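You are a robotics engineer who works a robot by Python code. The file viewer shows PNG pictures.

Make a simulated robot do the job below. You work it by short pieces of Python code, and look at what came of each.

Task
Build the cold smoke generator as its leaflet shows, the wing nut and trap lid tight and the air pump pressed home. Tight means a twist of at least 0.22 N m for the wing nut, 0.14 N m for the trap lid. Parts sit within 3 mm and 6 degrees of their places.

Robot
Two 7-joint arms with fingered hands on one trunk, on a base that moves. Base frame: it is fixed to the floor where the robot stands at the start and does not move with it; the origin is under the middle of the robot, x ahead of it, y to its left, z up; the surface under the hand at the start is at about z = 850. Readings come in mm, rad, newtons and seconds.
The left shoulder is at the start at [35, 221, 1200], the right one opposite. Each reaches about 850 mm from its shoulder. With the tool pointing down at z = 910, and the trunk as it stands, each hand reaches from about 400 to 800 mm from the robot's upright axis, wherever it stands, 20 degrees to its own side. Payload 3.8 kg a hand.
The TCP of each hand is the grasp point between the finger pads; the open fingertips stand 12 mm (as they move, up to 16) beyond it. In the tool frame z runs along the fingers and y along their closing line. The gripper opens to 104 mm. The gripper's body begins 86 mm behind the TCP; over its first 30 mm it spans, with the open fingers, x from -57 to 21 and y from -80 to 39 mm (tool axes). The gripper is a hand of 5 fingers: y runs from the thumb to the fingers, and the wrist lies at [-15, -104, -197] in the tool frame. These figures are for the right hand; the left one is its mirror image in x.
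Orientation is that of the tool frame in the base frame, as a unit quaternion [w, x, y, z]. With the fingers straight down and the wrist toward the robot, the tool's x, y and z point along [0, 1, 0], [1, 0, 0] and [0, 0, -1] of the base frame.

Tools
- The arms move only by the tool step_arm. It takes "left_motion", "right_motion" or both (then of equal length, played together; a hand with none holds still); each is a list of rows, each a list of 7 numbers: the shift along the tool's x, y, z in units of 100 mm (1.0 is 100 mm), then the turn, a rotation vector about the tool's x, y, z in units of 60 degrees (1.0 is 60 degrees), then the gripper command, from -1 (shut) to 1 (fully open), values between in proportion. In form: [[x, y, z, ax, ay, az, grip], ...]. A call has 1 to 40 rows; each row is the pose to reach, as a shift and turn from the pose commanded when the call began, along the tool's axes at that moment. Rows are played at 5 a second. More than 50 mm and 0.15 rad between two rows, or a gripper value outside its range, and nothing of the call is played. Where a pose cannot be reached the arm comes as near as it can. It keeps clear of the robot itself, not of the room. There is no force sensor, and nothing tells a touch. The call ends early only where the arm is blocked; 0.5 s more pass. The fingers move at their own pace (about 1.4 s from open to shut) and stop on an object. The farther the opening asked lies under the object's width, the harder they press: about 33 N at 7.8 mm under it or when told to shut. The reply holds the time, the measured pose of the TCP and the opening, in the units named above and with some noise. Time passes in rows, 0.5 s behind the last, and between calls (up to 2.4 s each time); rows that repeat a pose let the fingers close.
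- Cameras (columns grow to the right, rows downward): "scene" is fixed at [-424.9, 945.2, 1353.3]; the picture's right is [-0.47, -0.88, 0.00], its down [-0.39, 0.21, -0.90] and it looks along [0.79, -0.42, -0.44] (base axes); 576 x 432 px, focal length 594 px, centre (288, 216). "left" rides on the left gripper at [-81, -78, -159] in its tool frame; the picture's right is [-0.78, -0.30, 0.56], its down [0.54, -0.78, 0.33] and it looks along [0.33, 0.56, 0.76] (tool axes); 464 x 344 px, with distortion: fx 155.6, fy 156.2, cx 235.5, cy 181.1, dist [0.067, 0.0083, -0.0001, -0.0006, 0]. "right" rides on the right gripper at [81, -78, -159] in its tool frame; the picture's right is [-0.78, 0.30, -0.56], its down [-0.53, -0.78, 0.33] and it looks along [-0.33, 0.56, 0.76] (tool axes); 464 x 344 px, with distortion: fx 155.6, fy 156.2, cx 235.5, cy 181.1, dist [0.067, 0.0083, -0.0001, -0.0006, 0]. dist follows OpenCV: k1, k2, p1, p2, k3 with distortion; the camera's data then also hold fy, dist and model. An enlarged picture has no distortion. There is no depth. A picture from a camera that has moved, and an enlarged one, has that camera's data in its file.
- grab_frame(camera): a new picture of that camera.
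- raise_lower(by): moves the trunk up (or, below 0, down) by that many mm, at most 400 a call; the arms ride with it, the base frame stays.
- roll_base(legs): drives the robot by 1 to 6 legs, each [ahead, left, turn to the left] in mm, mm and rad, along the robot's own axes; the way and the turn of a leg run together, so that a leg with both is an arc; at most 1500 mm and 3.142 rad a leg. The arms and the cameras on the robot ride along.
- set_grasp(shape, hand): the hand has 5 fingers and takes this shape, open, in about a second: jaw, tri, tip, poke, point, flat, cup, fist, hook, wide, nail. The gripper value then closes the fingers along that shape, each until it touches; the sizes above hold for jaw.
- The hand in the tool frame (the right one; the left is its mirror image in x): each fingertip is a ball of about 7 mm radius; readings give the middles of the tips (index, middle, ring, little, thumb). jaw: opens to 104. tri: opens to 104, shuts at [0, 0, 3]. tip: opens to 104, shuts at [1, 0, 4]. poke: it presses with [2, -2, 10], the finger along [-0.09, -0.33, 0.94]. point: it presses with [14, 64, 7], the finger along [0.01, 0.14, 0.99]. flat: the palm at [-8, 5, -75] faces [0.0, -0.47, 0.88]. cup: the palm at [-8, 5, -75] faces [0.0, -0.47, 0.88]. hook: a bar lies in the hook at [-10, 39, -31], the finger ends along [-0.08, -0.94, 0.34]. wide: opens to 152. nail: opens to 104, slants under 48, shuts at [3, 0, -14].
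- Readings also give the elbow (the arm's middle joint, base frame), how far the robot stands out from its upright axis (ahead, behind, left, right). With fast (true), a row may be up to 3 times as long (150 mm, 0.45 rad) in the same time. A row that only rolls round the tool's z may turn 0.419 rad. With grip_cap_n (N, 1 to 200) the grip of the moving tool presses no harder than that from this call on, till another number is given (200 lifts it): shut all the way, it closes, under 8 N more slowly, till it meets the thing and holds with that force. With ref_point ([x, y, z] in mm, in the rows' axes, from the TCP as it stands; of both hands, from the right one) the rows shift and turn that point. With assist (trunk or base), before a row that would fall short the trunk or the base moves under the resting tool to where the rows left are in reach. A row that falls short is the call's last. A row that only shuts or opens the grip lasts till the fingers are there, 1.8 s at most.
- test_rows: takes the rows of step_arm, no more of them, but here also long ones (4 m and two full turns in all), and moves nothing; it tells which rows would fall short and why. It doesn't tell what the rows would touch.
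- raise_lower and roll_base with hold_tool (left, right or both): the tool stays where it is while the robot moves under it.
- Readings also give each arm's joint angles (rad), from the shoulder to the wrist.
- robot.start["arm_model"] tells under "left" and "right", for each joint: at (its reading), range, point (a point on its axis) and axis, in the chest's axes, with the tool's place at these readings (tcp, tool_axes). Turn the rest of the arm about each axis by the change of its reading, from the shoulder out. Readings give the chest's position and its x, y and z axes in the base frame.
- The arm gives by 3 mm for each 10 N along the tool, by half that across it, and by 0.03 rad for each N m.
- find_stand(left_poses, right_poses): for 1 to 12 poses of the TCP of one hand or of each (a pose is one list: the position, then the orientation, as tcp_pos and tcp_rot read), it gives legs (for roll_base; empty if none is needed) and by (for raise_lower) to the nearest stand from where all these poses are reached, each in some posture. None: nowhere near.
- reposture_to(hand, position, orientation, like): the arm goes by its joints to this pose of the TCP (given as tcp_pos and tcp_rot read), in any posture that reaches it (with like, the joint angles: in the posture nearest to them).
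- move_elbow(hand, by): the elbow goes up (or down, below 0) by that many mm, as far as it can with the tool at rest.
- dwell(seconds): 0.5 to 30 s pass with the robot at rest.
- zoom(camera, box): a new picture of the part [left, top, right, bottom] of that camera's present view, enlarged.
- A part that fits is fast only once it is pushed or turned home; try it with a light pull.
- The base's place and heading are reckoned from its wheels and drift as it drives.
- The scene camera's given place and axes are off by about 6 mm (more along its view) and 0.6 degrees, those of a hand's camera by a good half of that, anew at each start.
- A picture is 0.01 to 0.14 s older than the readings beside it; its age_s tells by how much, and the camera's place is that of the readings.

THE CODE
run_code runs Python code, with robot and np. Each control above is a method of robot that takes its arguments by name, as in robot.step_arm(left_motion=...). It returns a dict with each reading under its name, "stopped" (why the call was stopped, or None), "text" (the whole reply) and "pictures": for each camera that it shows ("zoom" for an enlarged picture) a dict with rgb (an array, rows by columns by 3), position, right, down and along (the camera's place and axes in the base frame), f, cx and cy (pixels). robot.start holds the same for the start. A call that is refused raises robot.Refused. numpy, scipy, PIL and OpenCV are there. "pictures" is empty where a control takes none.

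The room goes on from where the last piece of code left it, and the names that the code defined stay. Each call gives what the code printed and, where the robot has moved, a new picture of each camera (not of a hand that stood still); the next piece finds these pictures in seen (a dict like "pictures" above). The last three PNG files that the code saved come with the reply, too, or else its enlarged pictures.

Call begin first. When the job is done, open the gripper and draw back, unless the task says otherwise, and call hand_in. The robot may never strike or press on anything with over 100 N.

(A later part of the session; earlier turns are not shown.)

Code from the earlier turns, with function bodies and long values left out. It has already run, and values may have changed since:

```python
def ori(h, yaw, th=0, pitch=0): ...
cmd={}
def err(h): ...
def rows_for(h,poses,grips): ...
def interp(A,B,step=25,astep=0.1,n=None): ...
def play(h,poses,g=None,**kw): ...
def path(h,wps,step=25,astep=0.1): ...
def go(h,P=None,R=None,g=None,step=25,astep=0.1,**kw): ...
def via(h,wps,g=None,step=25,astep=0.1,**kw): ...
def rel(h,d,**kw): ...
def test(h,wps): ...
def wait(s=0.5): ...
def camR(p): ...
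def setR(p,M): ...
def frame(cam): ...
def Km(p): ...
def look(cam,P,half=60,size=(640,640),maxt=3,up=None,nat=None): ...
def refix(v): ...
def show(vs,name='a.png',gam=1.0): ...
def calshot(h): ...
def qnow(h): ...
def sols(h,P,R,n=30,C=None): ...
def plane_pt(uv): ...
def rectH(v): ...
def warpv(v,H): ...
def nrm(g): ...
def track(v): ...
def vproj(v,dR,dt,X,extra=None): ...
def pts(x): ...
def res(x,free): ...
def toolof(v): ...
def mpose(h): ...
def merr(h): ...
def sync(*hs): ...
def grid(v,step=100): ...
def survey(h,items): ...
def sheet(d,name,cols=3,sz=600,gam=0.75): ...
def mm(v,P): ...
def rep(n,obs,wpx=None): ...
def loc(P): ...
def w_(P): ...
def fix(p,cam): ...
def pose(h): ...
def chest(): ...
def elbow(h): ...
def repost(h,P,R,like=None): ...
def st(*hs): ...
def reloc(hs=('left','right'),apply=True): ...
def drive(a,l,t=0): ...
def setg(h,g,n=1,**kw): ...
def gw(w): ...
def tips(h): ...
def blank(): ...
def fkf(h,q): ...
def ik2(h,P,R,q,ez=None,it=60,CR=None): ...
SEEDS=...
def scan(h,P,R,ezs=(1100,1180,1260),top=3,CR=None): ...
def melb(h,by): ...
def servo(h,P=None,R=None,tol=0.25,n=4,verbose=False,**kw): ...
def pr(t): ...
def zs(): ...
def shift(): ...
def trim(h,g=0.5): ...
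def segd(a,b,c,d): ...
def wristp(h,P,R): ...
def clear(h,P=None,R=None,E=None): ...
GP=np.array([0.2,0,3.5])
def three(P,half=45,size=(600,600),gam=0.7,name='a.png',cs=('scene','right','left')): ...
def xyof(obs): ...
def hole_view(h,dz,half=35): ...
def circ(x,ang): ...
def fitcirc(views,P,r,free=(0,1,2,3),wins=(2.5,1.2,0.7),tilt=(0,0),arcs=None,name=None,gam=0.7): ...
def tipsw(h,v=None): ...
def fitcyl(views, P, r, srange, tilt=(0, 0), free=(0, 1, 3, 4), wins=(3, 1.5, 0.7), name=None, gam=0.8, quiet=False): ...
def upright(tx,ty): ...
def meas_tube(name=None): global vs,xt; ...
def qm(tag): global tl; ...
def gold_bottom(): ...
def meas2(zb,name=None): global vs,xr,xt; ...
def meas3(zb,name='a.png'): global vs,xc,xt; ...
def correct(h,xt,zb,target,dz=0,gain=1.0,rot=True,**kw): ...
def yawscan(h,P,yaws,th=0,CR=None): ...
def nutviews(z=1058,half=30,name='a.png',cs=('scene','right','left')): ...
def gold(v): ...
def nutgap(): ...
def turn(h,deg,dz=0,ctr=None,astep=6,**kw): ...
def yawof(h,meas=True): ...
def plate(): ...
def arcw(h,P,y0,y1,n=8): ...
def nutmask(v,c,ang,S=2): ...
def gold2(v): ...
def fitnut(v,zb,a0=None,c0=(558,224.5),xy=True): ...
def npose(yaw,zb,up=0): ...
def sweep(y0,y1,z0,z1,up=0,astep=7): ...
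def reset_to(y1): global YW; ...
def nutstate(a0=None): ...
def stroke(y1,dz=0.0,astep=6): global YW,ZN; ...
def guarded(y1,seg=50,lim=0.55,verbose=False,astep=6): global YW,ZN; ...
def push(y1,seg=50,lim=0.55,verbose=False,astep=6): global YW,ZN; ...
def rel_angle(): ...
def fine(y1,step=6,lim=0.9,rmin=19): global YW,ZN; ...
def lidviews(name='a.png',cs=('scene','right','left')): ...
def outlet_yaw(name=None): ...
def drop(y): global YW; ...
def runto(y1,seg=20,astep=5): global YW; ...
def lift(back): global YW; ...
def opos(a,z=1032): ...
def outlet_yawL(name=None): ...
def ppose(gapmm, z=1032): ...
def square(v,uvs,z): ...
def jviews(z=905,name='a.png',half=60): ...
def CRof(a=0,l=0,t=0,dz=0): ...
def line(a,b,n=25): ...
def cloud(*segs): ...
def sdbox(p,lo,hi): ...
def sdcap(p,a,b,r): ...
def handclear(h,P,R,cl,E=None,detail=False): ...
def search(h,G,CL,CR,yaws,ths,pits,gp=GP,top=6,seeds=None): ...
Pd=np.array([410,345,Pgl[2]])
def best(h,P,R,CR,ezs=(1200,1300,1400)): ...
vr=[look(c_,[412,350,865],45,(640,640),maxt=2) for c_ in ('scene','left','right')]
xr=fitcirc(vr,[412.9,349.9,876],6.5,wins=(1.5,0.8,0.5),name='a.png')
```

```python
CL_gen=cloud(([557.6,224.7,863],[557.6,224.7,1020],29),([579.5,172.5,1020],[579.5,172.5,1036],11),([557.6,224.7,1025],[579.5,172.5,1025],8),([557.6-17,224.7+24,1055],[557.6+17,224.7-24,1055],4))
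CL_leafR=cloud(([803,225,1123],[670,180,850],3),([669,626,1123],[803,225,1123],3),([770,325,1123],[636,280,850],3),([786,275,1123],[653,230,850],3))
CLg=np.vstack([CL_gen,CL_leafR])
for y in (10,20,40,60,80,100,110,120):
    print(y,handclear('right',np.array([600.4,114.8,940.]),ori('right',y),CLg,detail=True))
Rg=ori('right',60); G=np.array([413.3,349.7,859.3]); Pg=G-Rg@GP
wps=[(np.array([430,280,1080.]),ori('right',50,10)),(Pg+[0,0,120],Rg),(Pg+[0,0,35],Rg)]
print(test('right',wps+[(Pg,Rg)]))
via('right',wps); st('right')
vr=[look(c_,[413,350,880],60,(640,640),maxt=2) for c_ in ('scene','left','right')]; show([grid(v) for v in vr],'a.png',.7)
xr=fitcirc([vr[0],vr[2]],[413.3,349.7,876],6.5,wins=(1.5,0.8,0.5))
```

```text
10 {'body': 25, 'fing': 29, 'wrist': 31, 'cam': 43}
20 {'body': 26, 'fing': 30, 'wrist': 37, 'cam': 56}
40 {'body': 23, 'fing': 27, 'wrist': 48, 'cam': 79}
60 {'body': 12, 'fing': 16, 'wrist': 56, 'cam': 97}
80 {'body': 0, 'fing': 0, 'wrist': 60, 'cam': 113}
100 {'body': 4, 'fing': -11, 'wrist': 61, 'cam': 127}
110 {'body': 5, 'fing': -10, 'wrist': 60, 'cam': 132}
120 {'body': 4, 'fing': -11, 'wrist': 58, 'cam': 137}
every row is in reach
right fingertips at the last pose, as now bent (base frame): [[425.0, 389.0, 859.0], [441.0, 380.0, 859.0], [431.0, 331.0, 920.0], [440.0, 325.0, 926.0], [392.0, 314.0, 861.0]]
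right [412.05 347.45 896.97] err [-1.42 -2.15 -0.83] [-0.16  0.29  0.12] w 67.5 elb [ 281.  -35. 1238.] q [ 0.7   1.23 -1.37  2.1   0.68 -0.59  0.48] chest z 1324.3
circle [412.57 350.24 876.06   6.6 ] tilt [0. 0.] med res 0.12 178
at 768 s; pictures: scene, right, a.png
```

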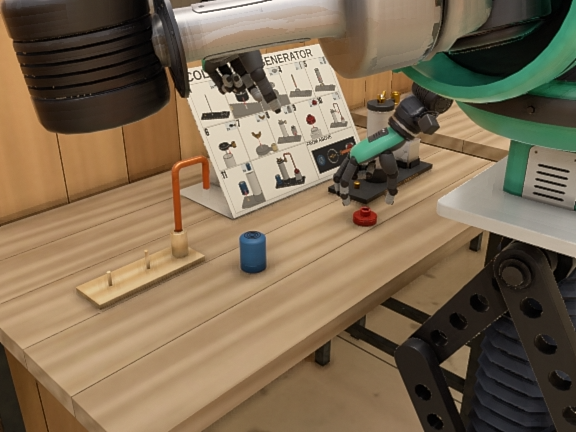

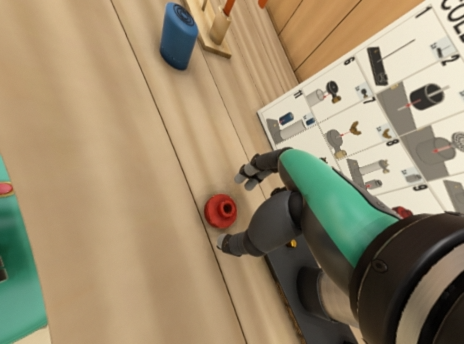

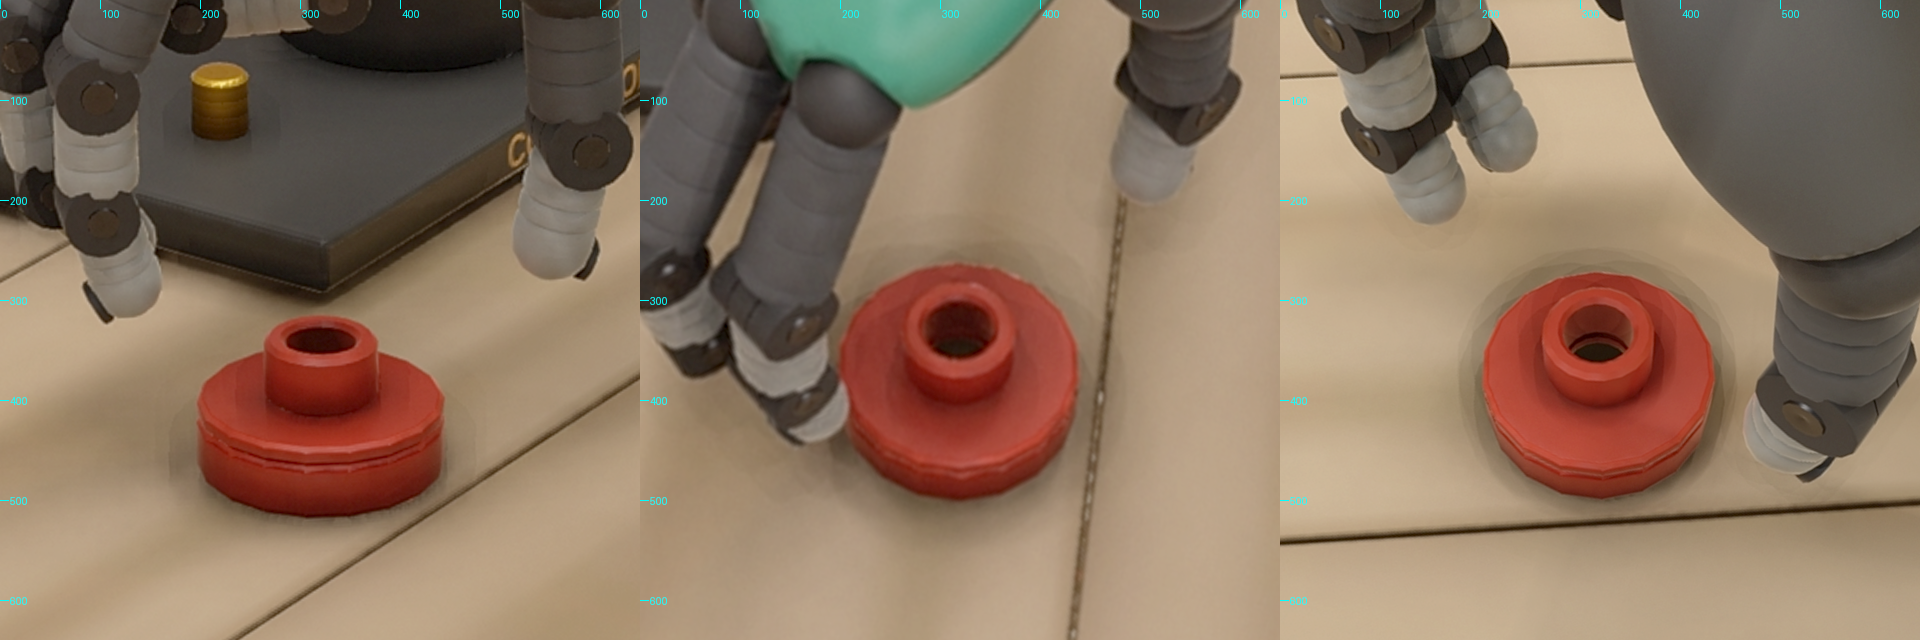

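```python
G=np.array([412.8,350.2,859.6]); Pg=G-Rg@GP+[1.0,1.6,0]
go('right',Pg+[0,0,8],Rg,step=12); go('right',Pg,Rg); st('right'); print(tipsw('right')[[0,1,4]])
setg('right',gw(52),2,grip_cap_n=8); setg('right',-1,4); st('right')
v0=[look(c_,[413,350,865],45,(640,640),maxt=2) for c_ in ('scene','left','right')]
rel('right',[0,0,25],step=8); st('right')
vr=[look(c_,[413,350,890],45,(640,640),maxt=2) for c_ in ('scene','left','right')]; show([grid(v) for v in vr],'a.png',.7); show([grid(v) for v in v0],'b.png',.7)
```

```text
right [413.78 350.27 863.79] err [-0.2  -1.43  0.69] [-0.11  0.29  0.06] w 67.5 elb [ 283.  -21. 1213.] q [ 0.65  1.16 -1.38  2.    0.61 -0.54  0.5 ] chest z 1324.3
[[426.4  389.25 859.65]
 [441.66 379.88 859.29]
 [393.56 315.39 861.16]]
right [413.9  350.29 863.81] err [-0.08 -1.41  0.71] [-0.1   0.28  0.06] w 39.6 elb [ 283.  -21. 1213.] q [ 0.65  1.16 -1.38  2.    0.61 -0.54  0.5 ] chest z 1324.3
right [414.36 349.77 889.41] err [ 0.38 -1.93  1.31] [-0.15  0.27  0.02] w 39.6 elb [ 284.  -31. 1227.] q [ 0.68  1.21 -1.36  2.07  0.66 -0.59  0.49] chest z 1324.3
at 774 s; pictures: scene, right, a.png, b.png
```

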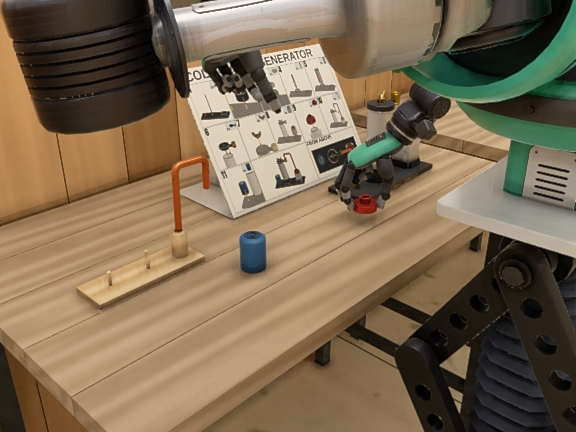

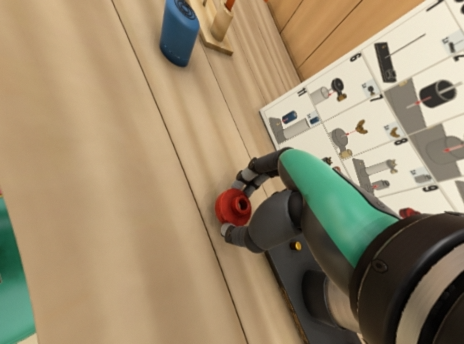

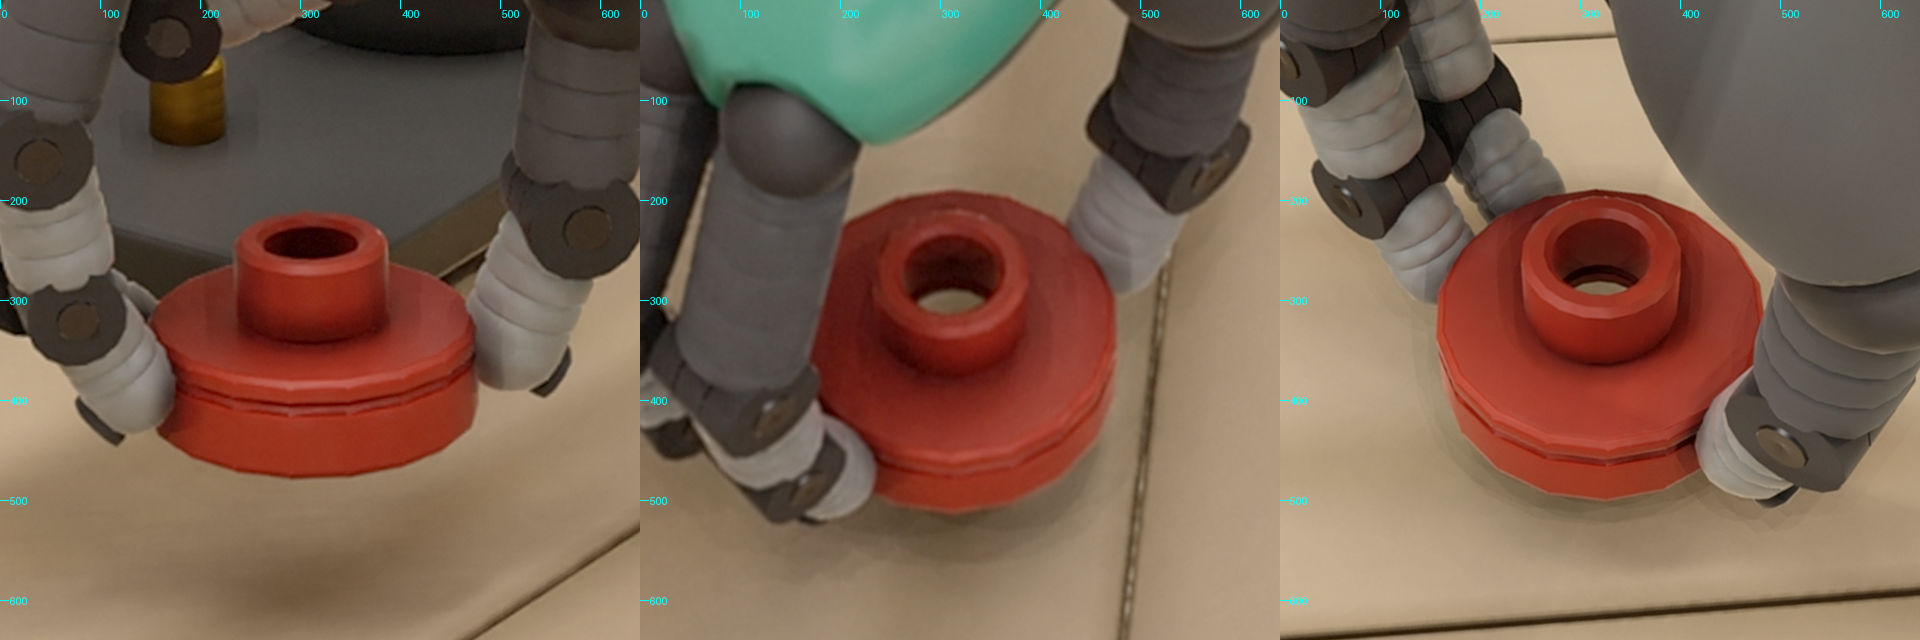

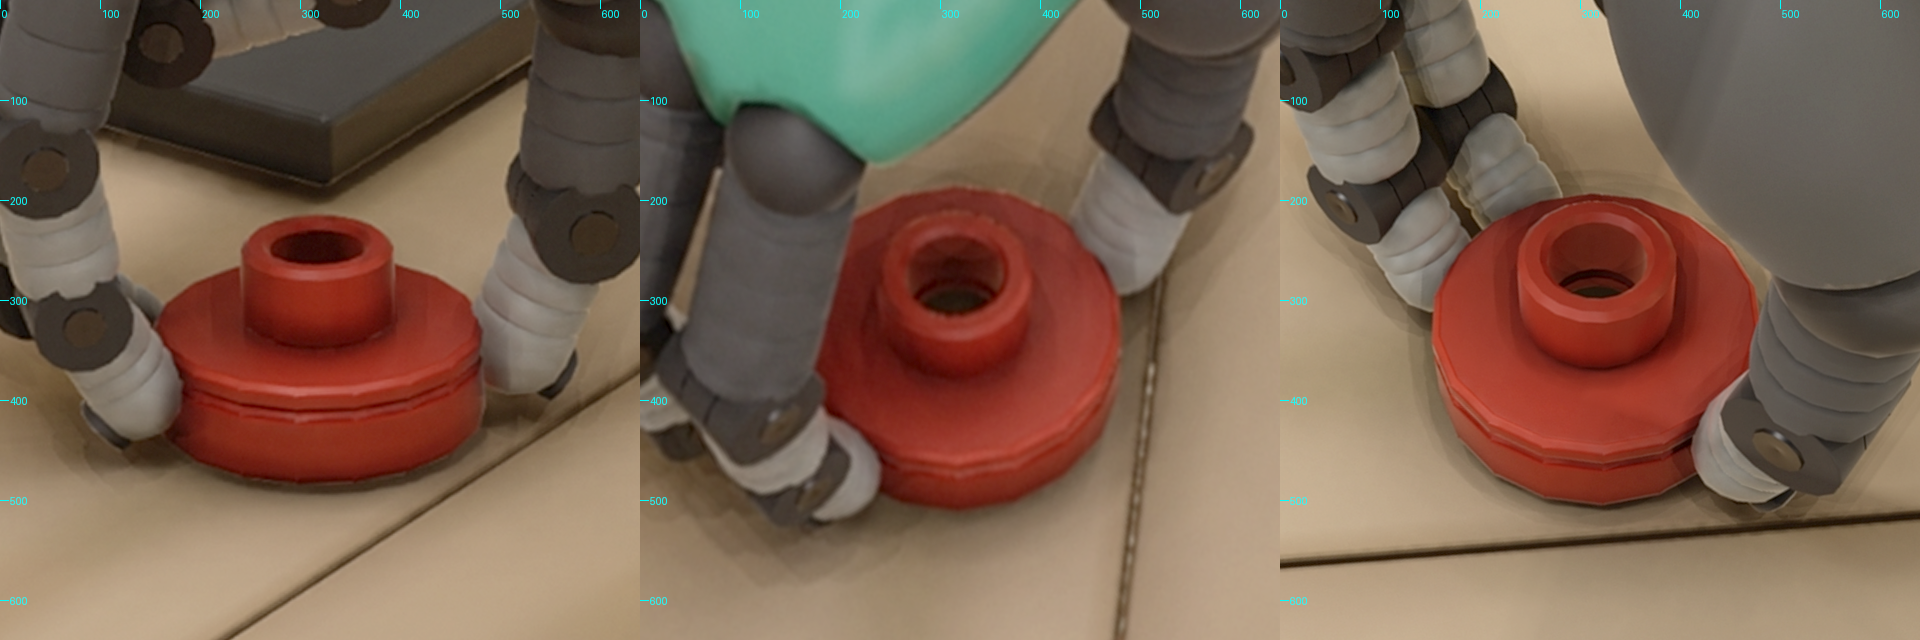

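```python
Rj=ori('right',55)
wps=[(np.array([414,330,985.]),None),(np.array([470,130,985.]),Rj),(np.array([550,70,985.]),Rj),(np.array([600.8,115.5,985.]),Rj)]
print(min(handclear('right',P,R,CLg) for P,R in path('right',wps,10)))
print(test('right',wps))
via('right',wps,step=20); st('right')
vj=[look(c_,[600.5,114.8,955],55,(800,800),maxt=2) for c_ in ('scene','right')]; show([grid(v) for v in vj],'a.png',.7)
```

```text
9.214595386028343
every row is in reach
right fingertips at the last pose, as now bent (base frame): [[609.0, 143.0, 982.0], [622.0, 133.0, 982.0], [618.0, 98.0, 1051.0], [627.0, 90.0, 1057.0], [584.0, 92.0, 983.0]]
right [600.49 115.4  984.97] err [-0.31 -0.1  -0.03] [-0.16  0.09  0.1 ] w 39.6 elb [ 258.  -67. 1298.] q [ 0.99  1.48 -1.34  1.49  2.06 -0.72 -0.88] chest z 1325.4
at 779 s; pictures: scene, right, a.png
```

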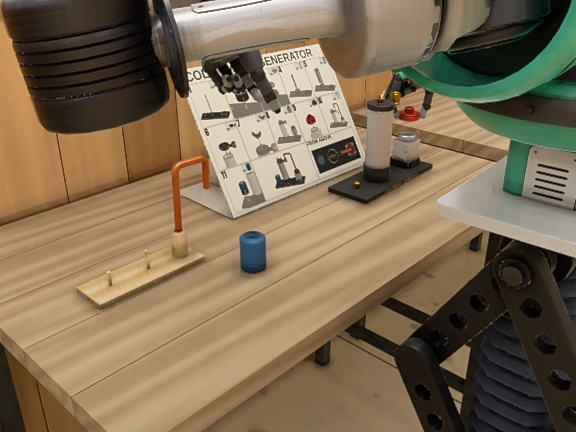

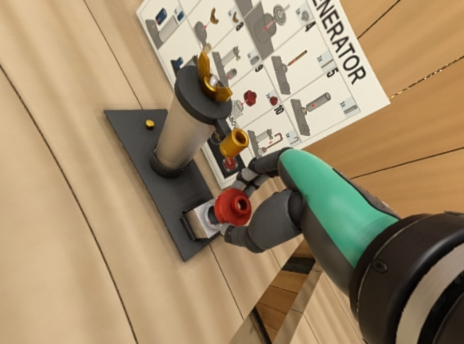

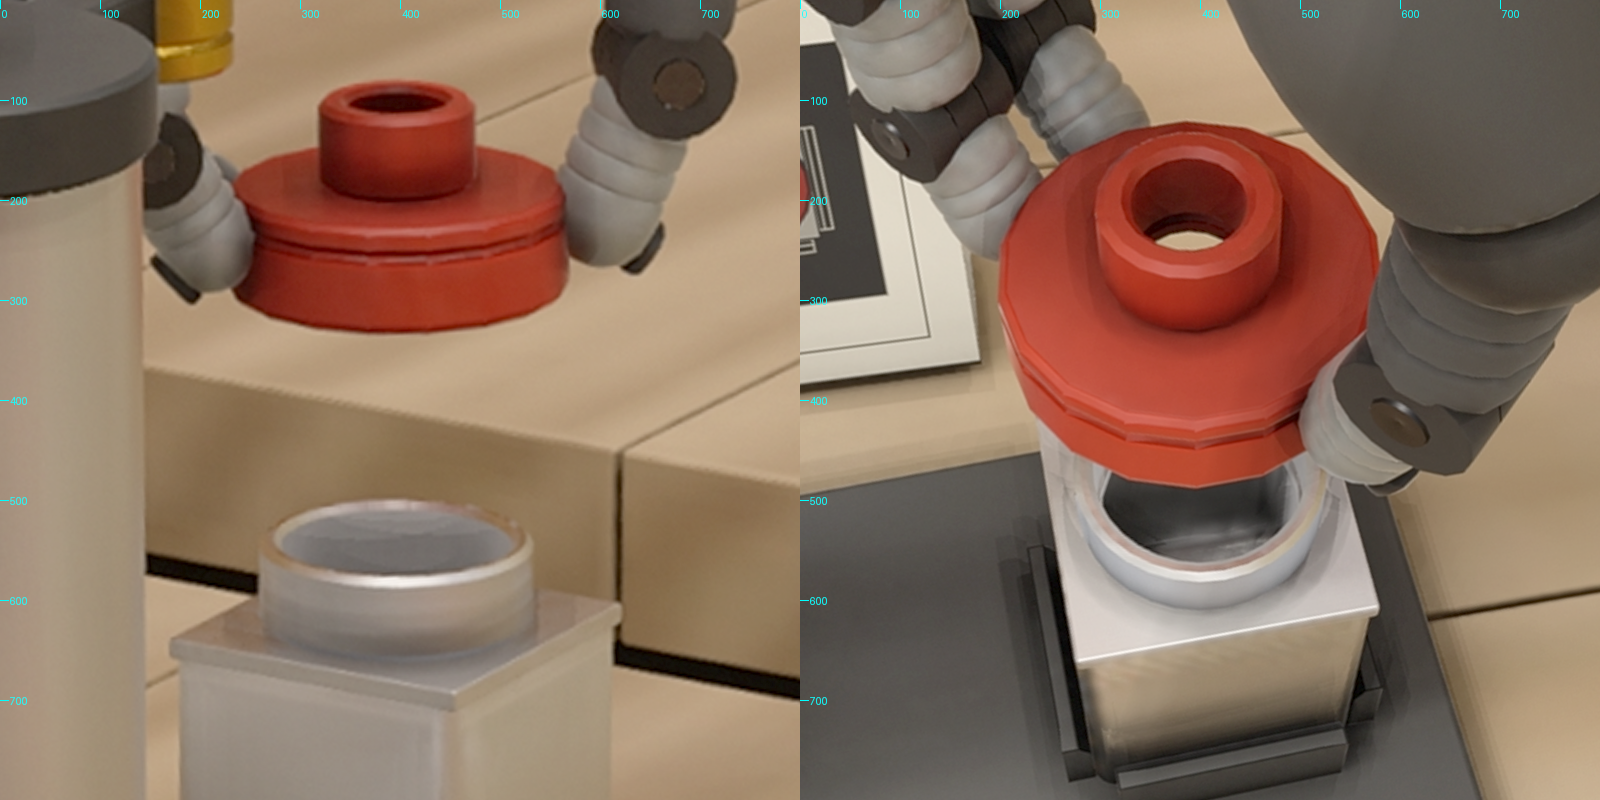

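```python
xb=fitcirc(vj,[599,115.3,996.8],6.55,wins=(2,1,0.5),name='a.png')
xo=fitcirc(vj,[599,115.3,971],23,wins=(2,1,0.5),free=(0,1,2,3,4,5),arcs=[(0,80),(0,60)],name='b.png')
xn=fitcirc(vj,[600.4,114.8,934.3],15.8,wins=(1,0.6,0.4),arcs=[(0,180),(0,80)],name='c.png')
```

```text
circle [600.13 116.05 997.95   6.64] tilt [0. 0.] med res 0.04 132
circle [599.89 116.11 971.43  22.19] tilt [ 0.2  -0.17] med res 0.06 65
circle [600.08 115.68 934.47  15.85] tilt [0. 0.] med res 0.08 94
at 779 s; pictures: a.png, b.png, c.png
```

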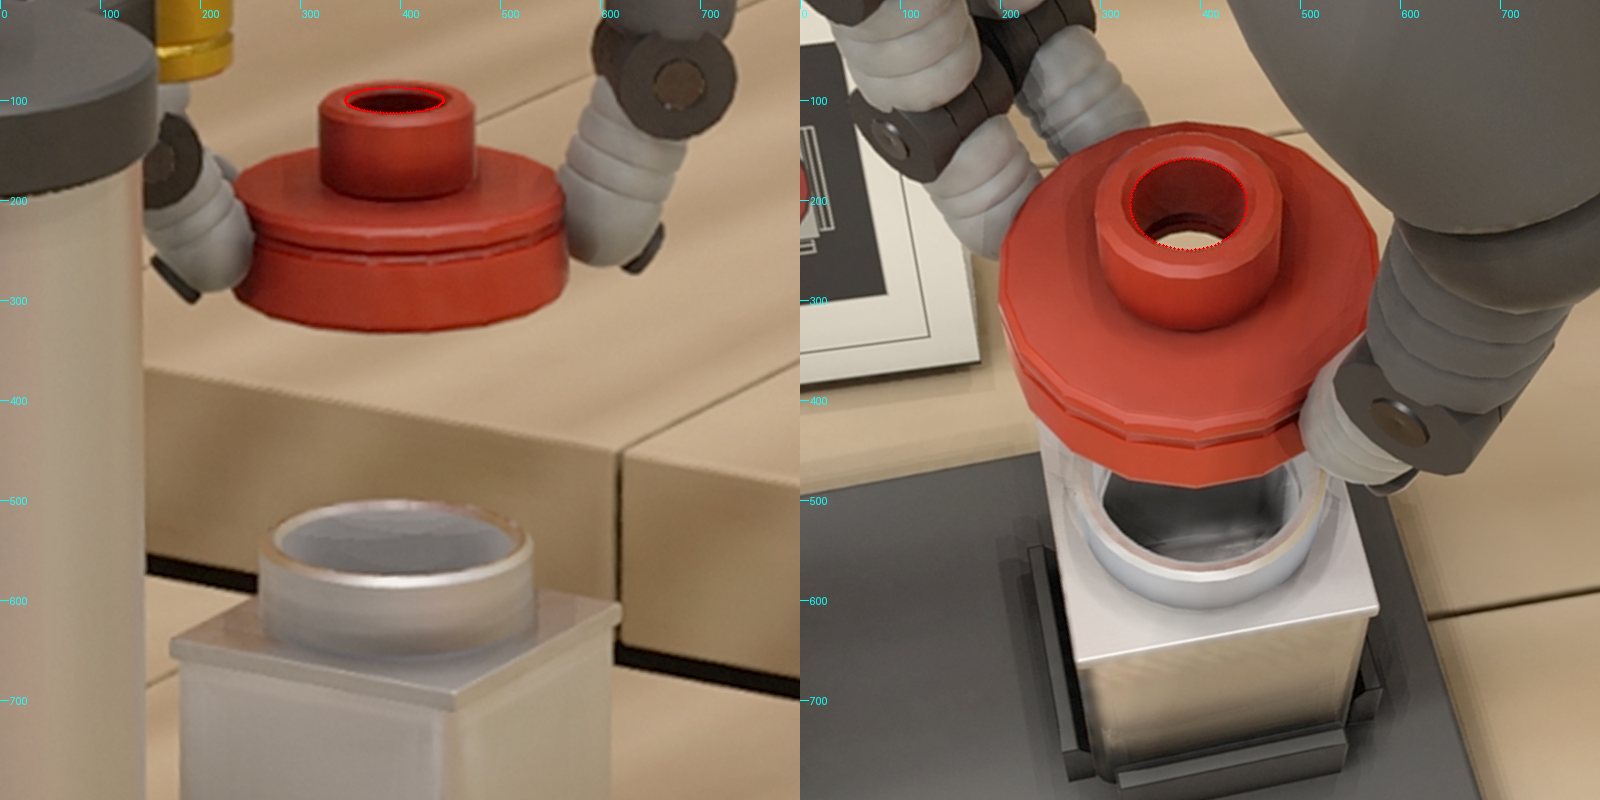

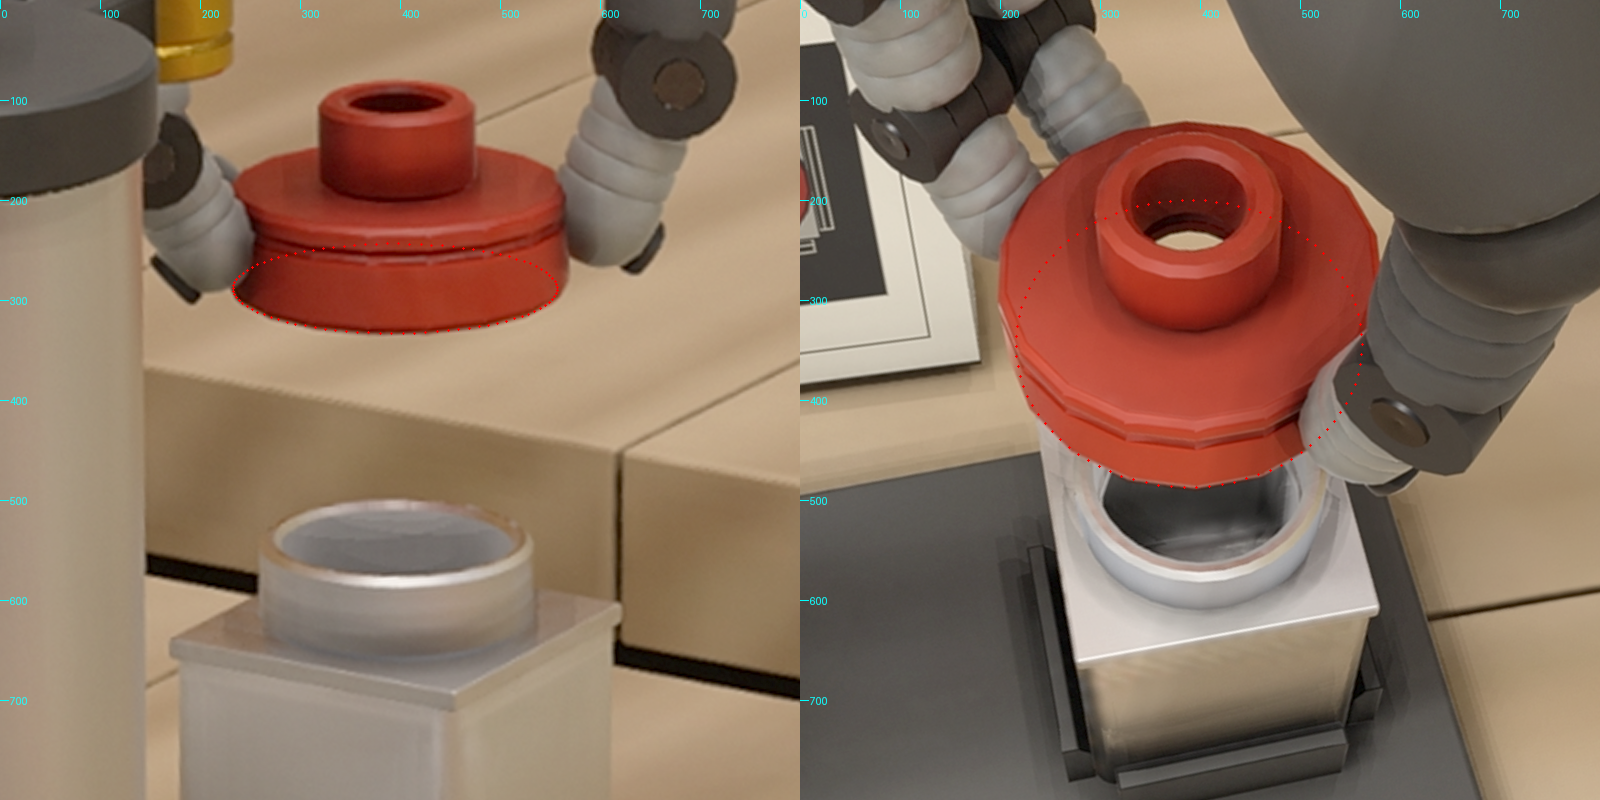

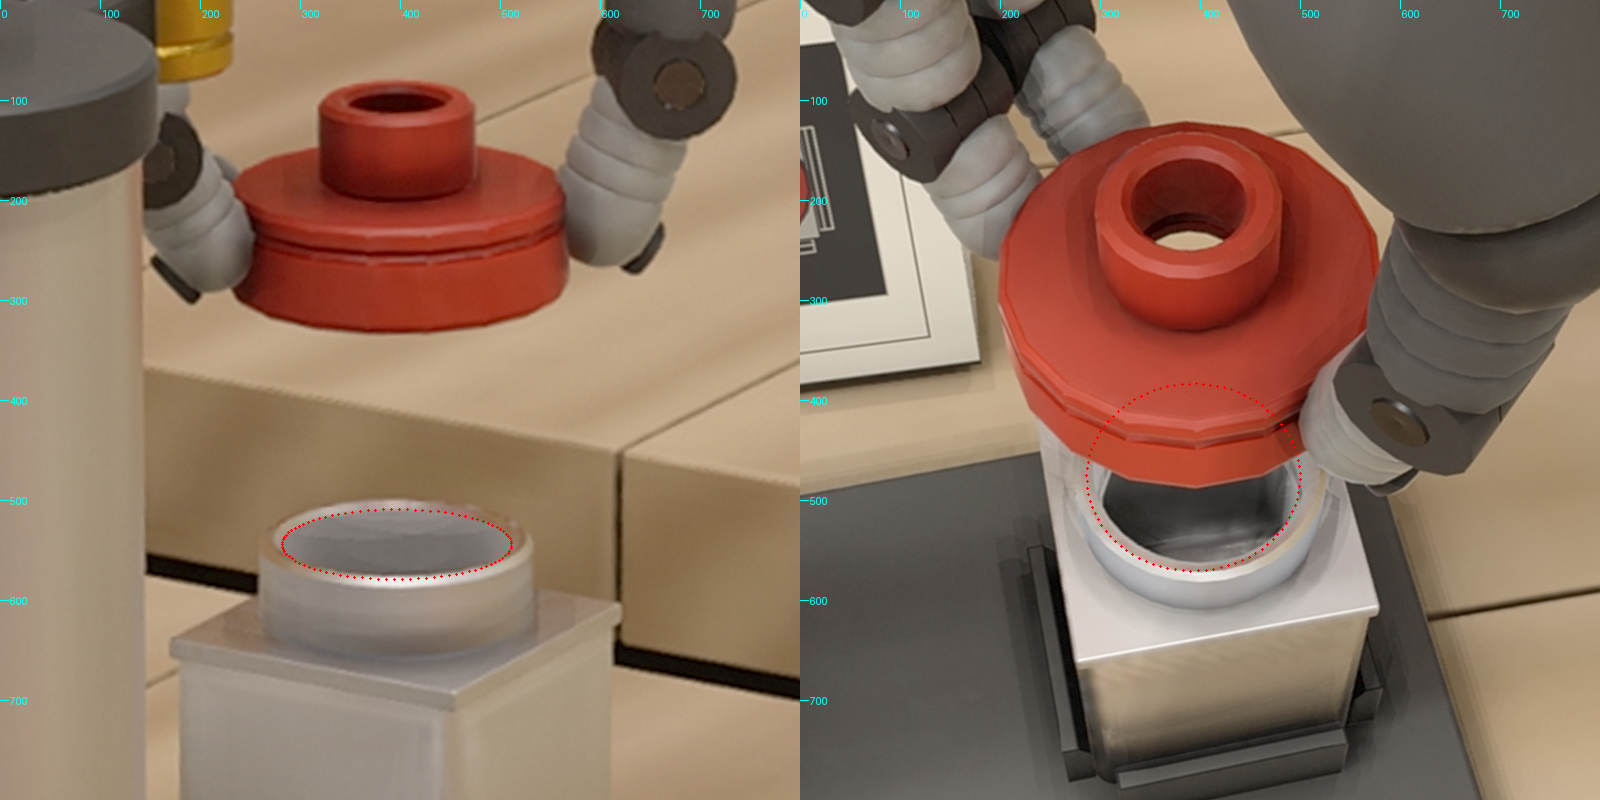

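```python
M=upright(np.tan(np.radians(1.8)),np.tan(np.radians(0.5))); c=np.array([599.3,115.8,971.5]); P,R=cmd['right']
P2=c+M@(P-c)+[0.8,-0.1,0]; go('right',P2+[0,0,-33.5],M@R,step=10); st('right')
def jv(z=940,half=45,name='a.png'):
    vs=[look(c_,[600.2,115.5,z],half,(800,800),maxt=2) for c_ in ('scene','right')]; show([grid(v) for v in vs],name,.7); return vs
vj=jv()
xb=fitcirc(vj,[600.2,115.7,964.5],6.6,wins=(2,1,0.5))
```

```text
right [599.72 112.94 952.74] err [-1.45 -2.34  1.2 ] [-0.27  0.5   0.13] w 39.6 elb [ 263.  -63. 1290.] q [ 0.92  1.44 -1.35  1.44  2.13 -0.63 -0.99] chest z 1325.4
circle [599.37 113.51 965.43   6.69] tilt [0. 0.] med res 0.06 150
at 781 s; pictures: scene, right, a.png
```

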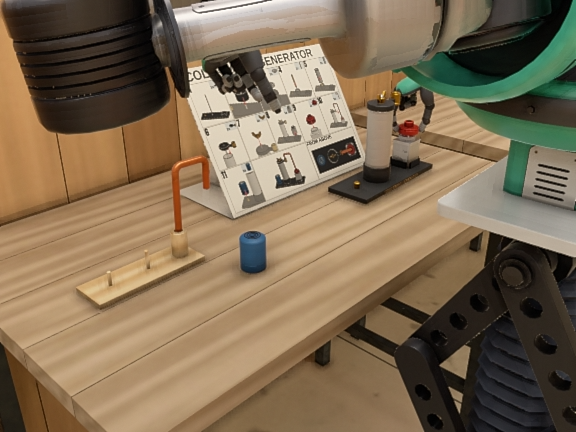

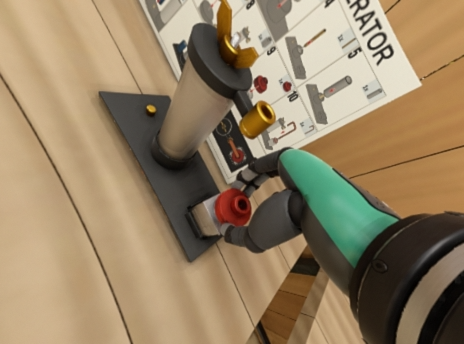

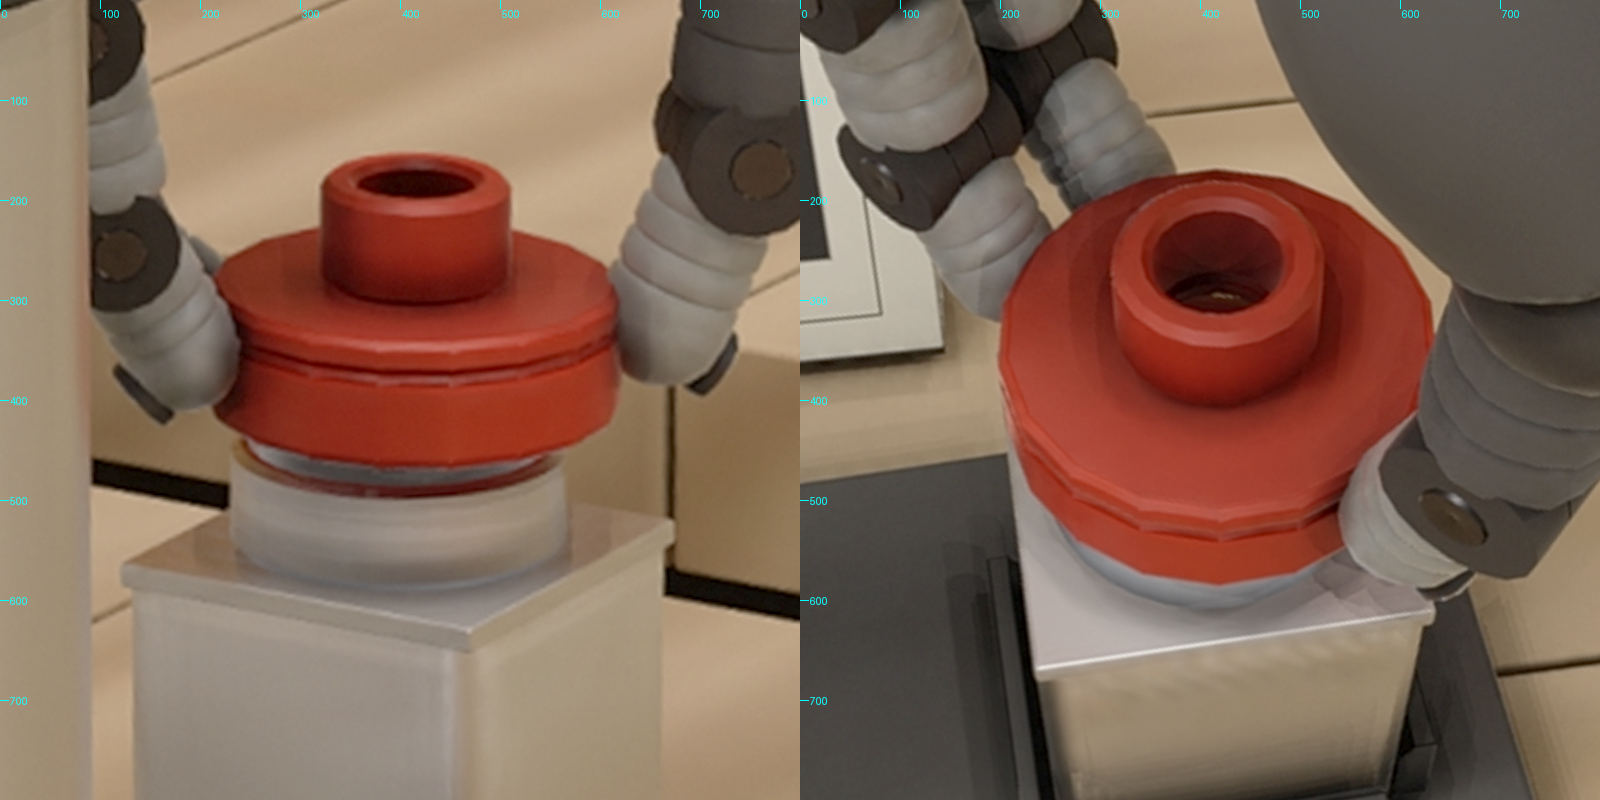

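```python
rel('right',[0.8,2.2,-1.5]); st('right')
vj=jv(); xb=fitcirc(vj,[600.2,115.7,964],6.6,wins=(2,1,0.5))
```

```text
right [601.69 116.71 949.97] err [-0.28 -0.77 -0.06] [-0.27  0.43  0.17] w 39.8 elb [ 264.  -64. 1291.] q [ 0.93  1.43 -1.35  1.44  2.13 -0.63 -0.98] chest z 1325.4
circle [600.92 116.63 963.52   6.64] tilt [0. 0.] med res 0.06 145
at 781 s; pictures: scene, right, a.png
```

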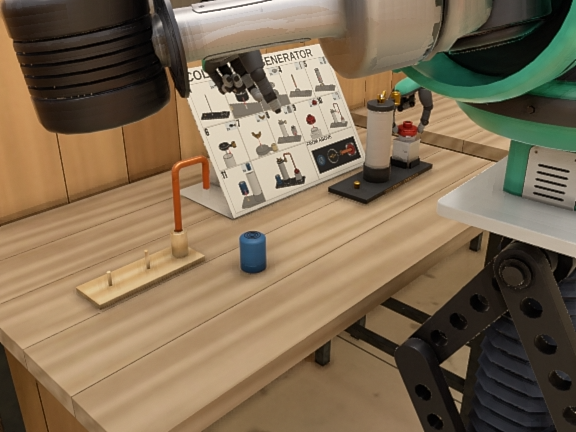

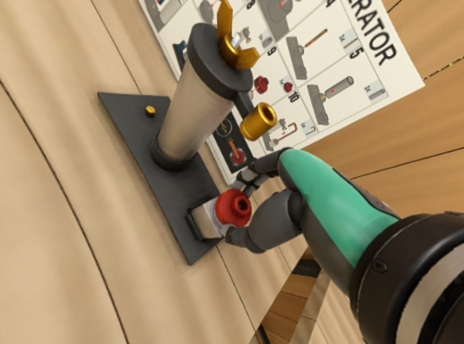

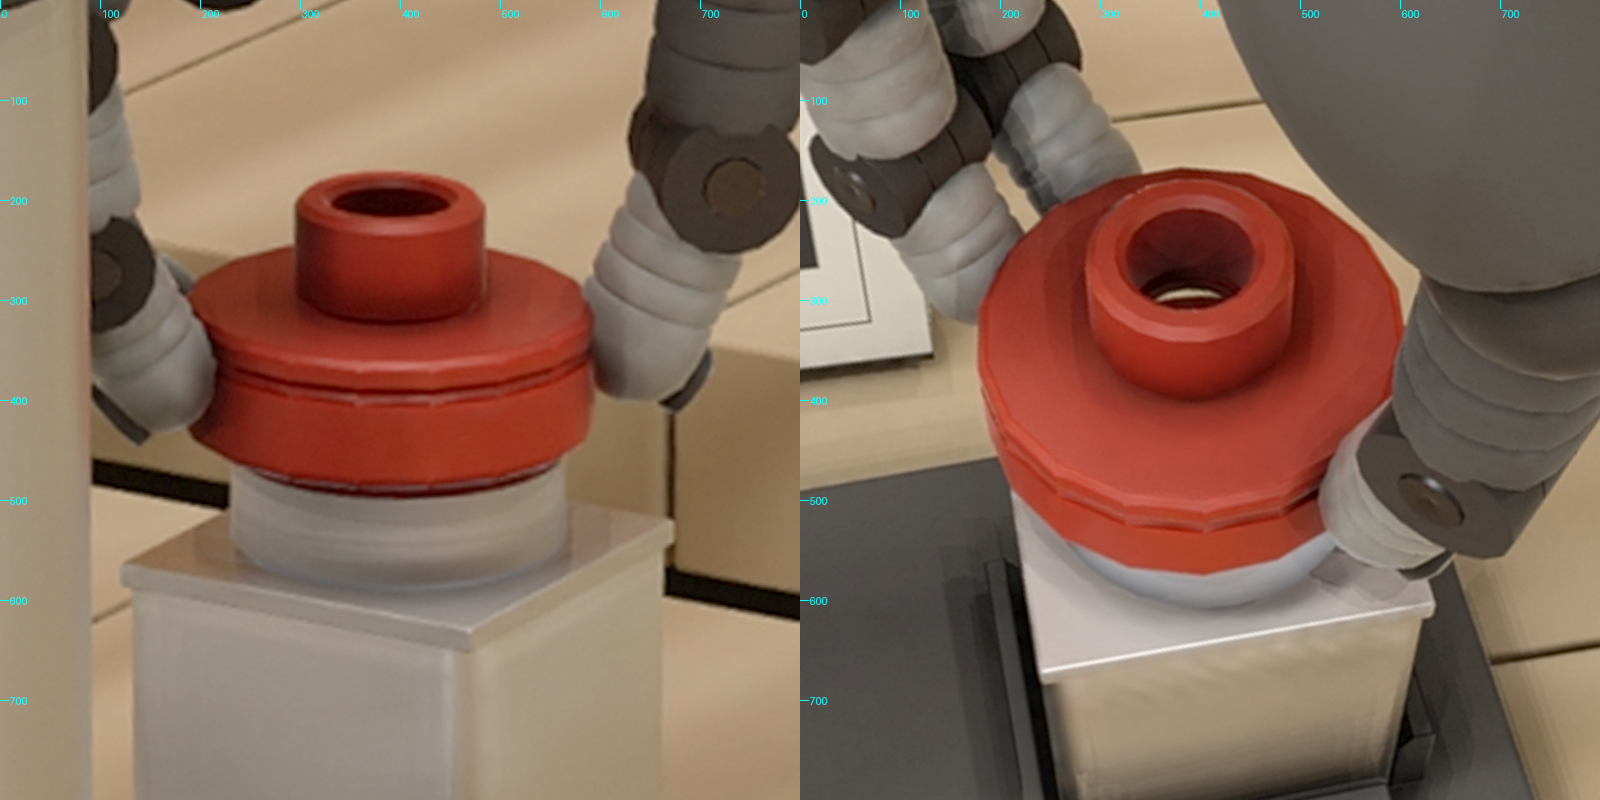

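```python
rel('right',[-0.4,-0.4,-4],step=2); st('right')
vj=jv(); xb=fitcirc(vj,[600.2,115.7,959.5],6.6,wins=(2,1,0.5))
```

```text
right [602.62 116.96 946.21] err [ 1.05 -0.13  0.18] [-0.34  0.35  0.14] w 39.8 elb [ 265.  -59. 1285.] q [ 0.92  1.43 -1.35  1.43  2.13 -0.62 -0.99] chest z 1325.4
circle [601.47 117.15 959.96   6.66] tilt [0. 0.] med res 0.07 140
at 782 s; pictures: scene, right, a.png
```

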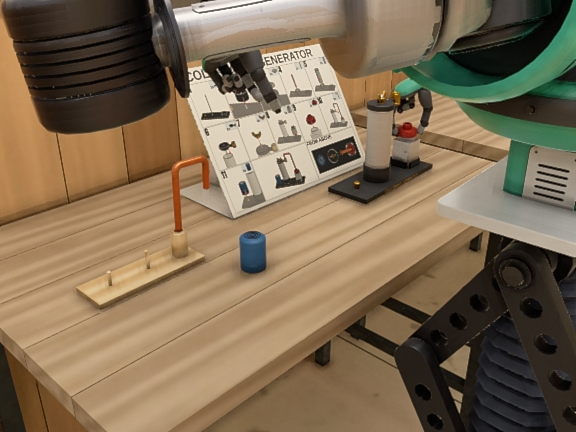

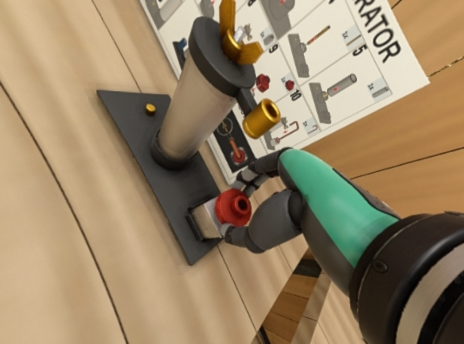

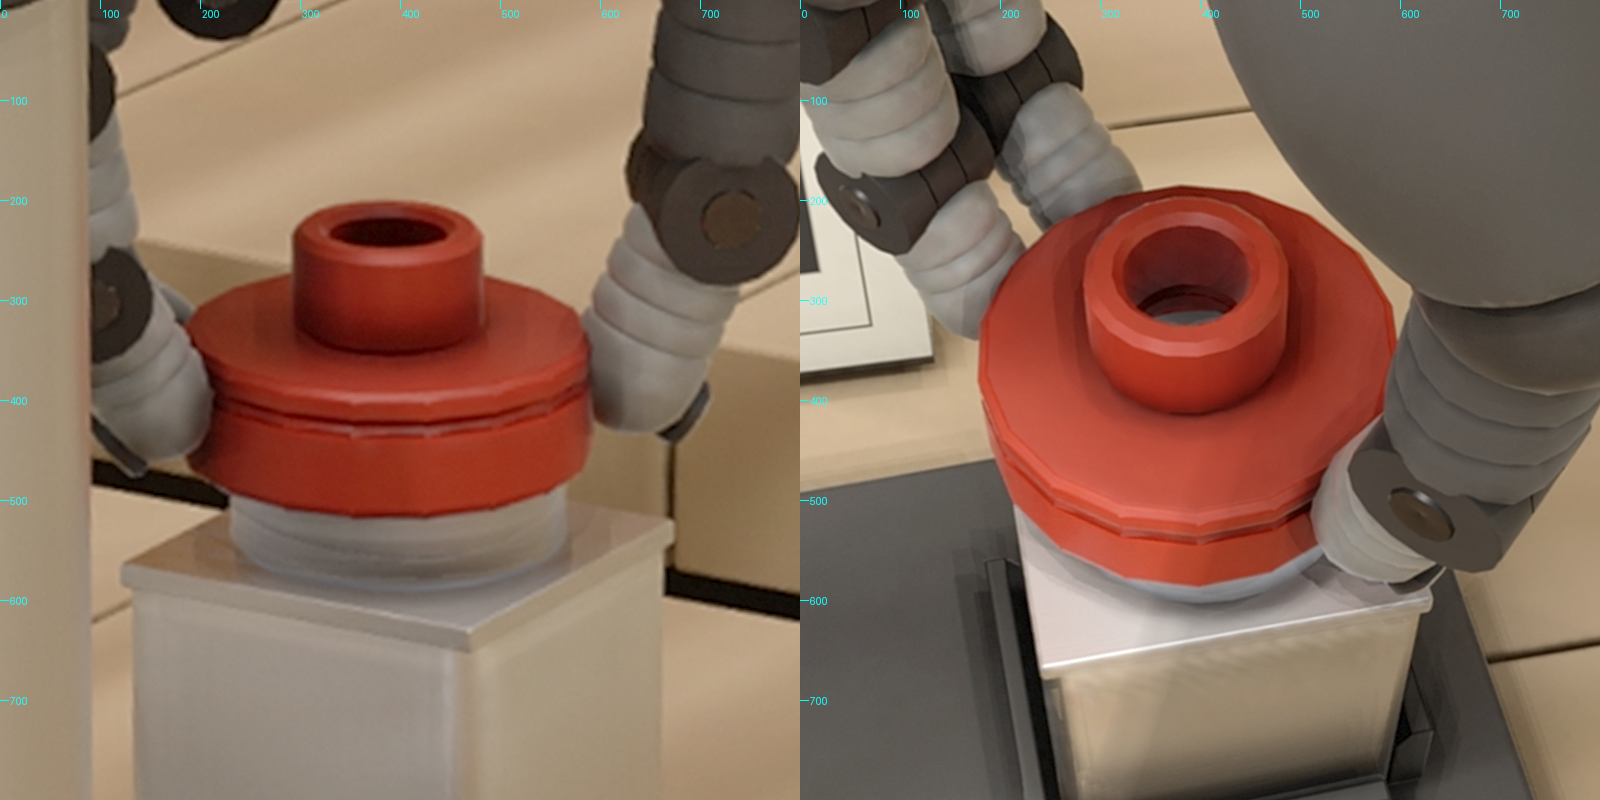

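```python
rel('right',[-0.7,-1.3,0]); rel('right',[0,0,-3],step=1.5); st('right')
vj=jv(); xb=fitcirc(vj,[600.2,115.7,957],6.6,wins=(2,1,0.5))
```

```text
right [601.06 115.43 944.07] err [ 0.18 -0.36  1.03] [-0.27  0.33  0.17] w 39.8 elb [ 264.  -59. 1286.] q [ 0.91  1.43 -1.35  1.43  2.14 -0.62 -1.  ] chest z 1325.4
circle [600.71 115.69 956.91   6.71] tilt [0. 0.] med res 0.06 135
at 783 s; pictures: scene, right, a.png
```

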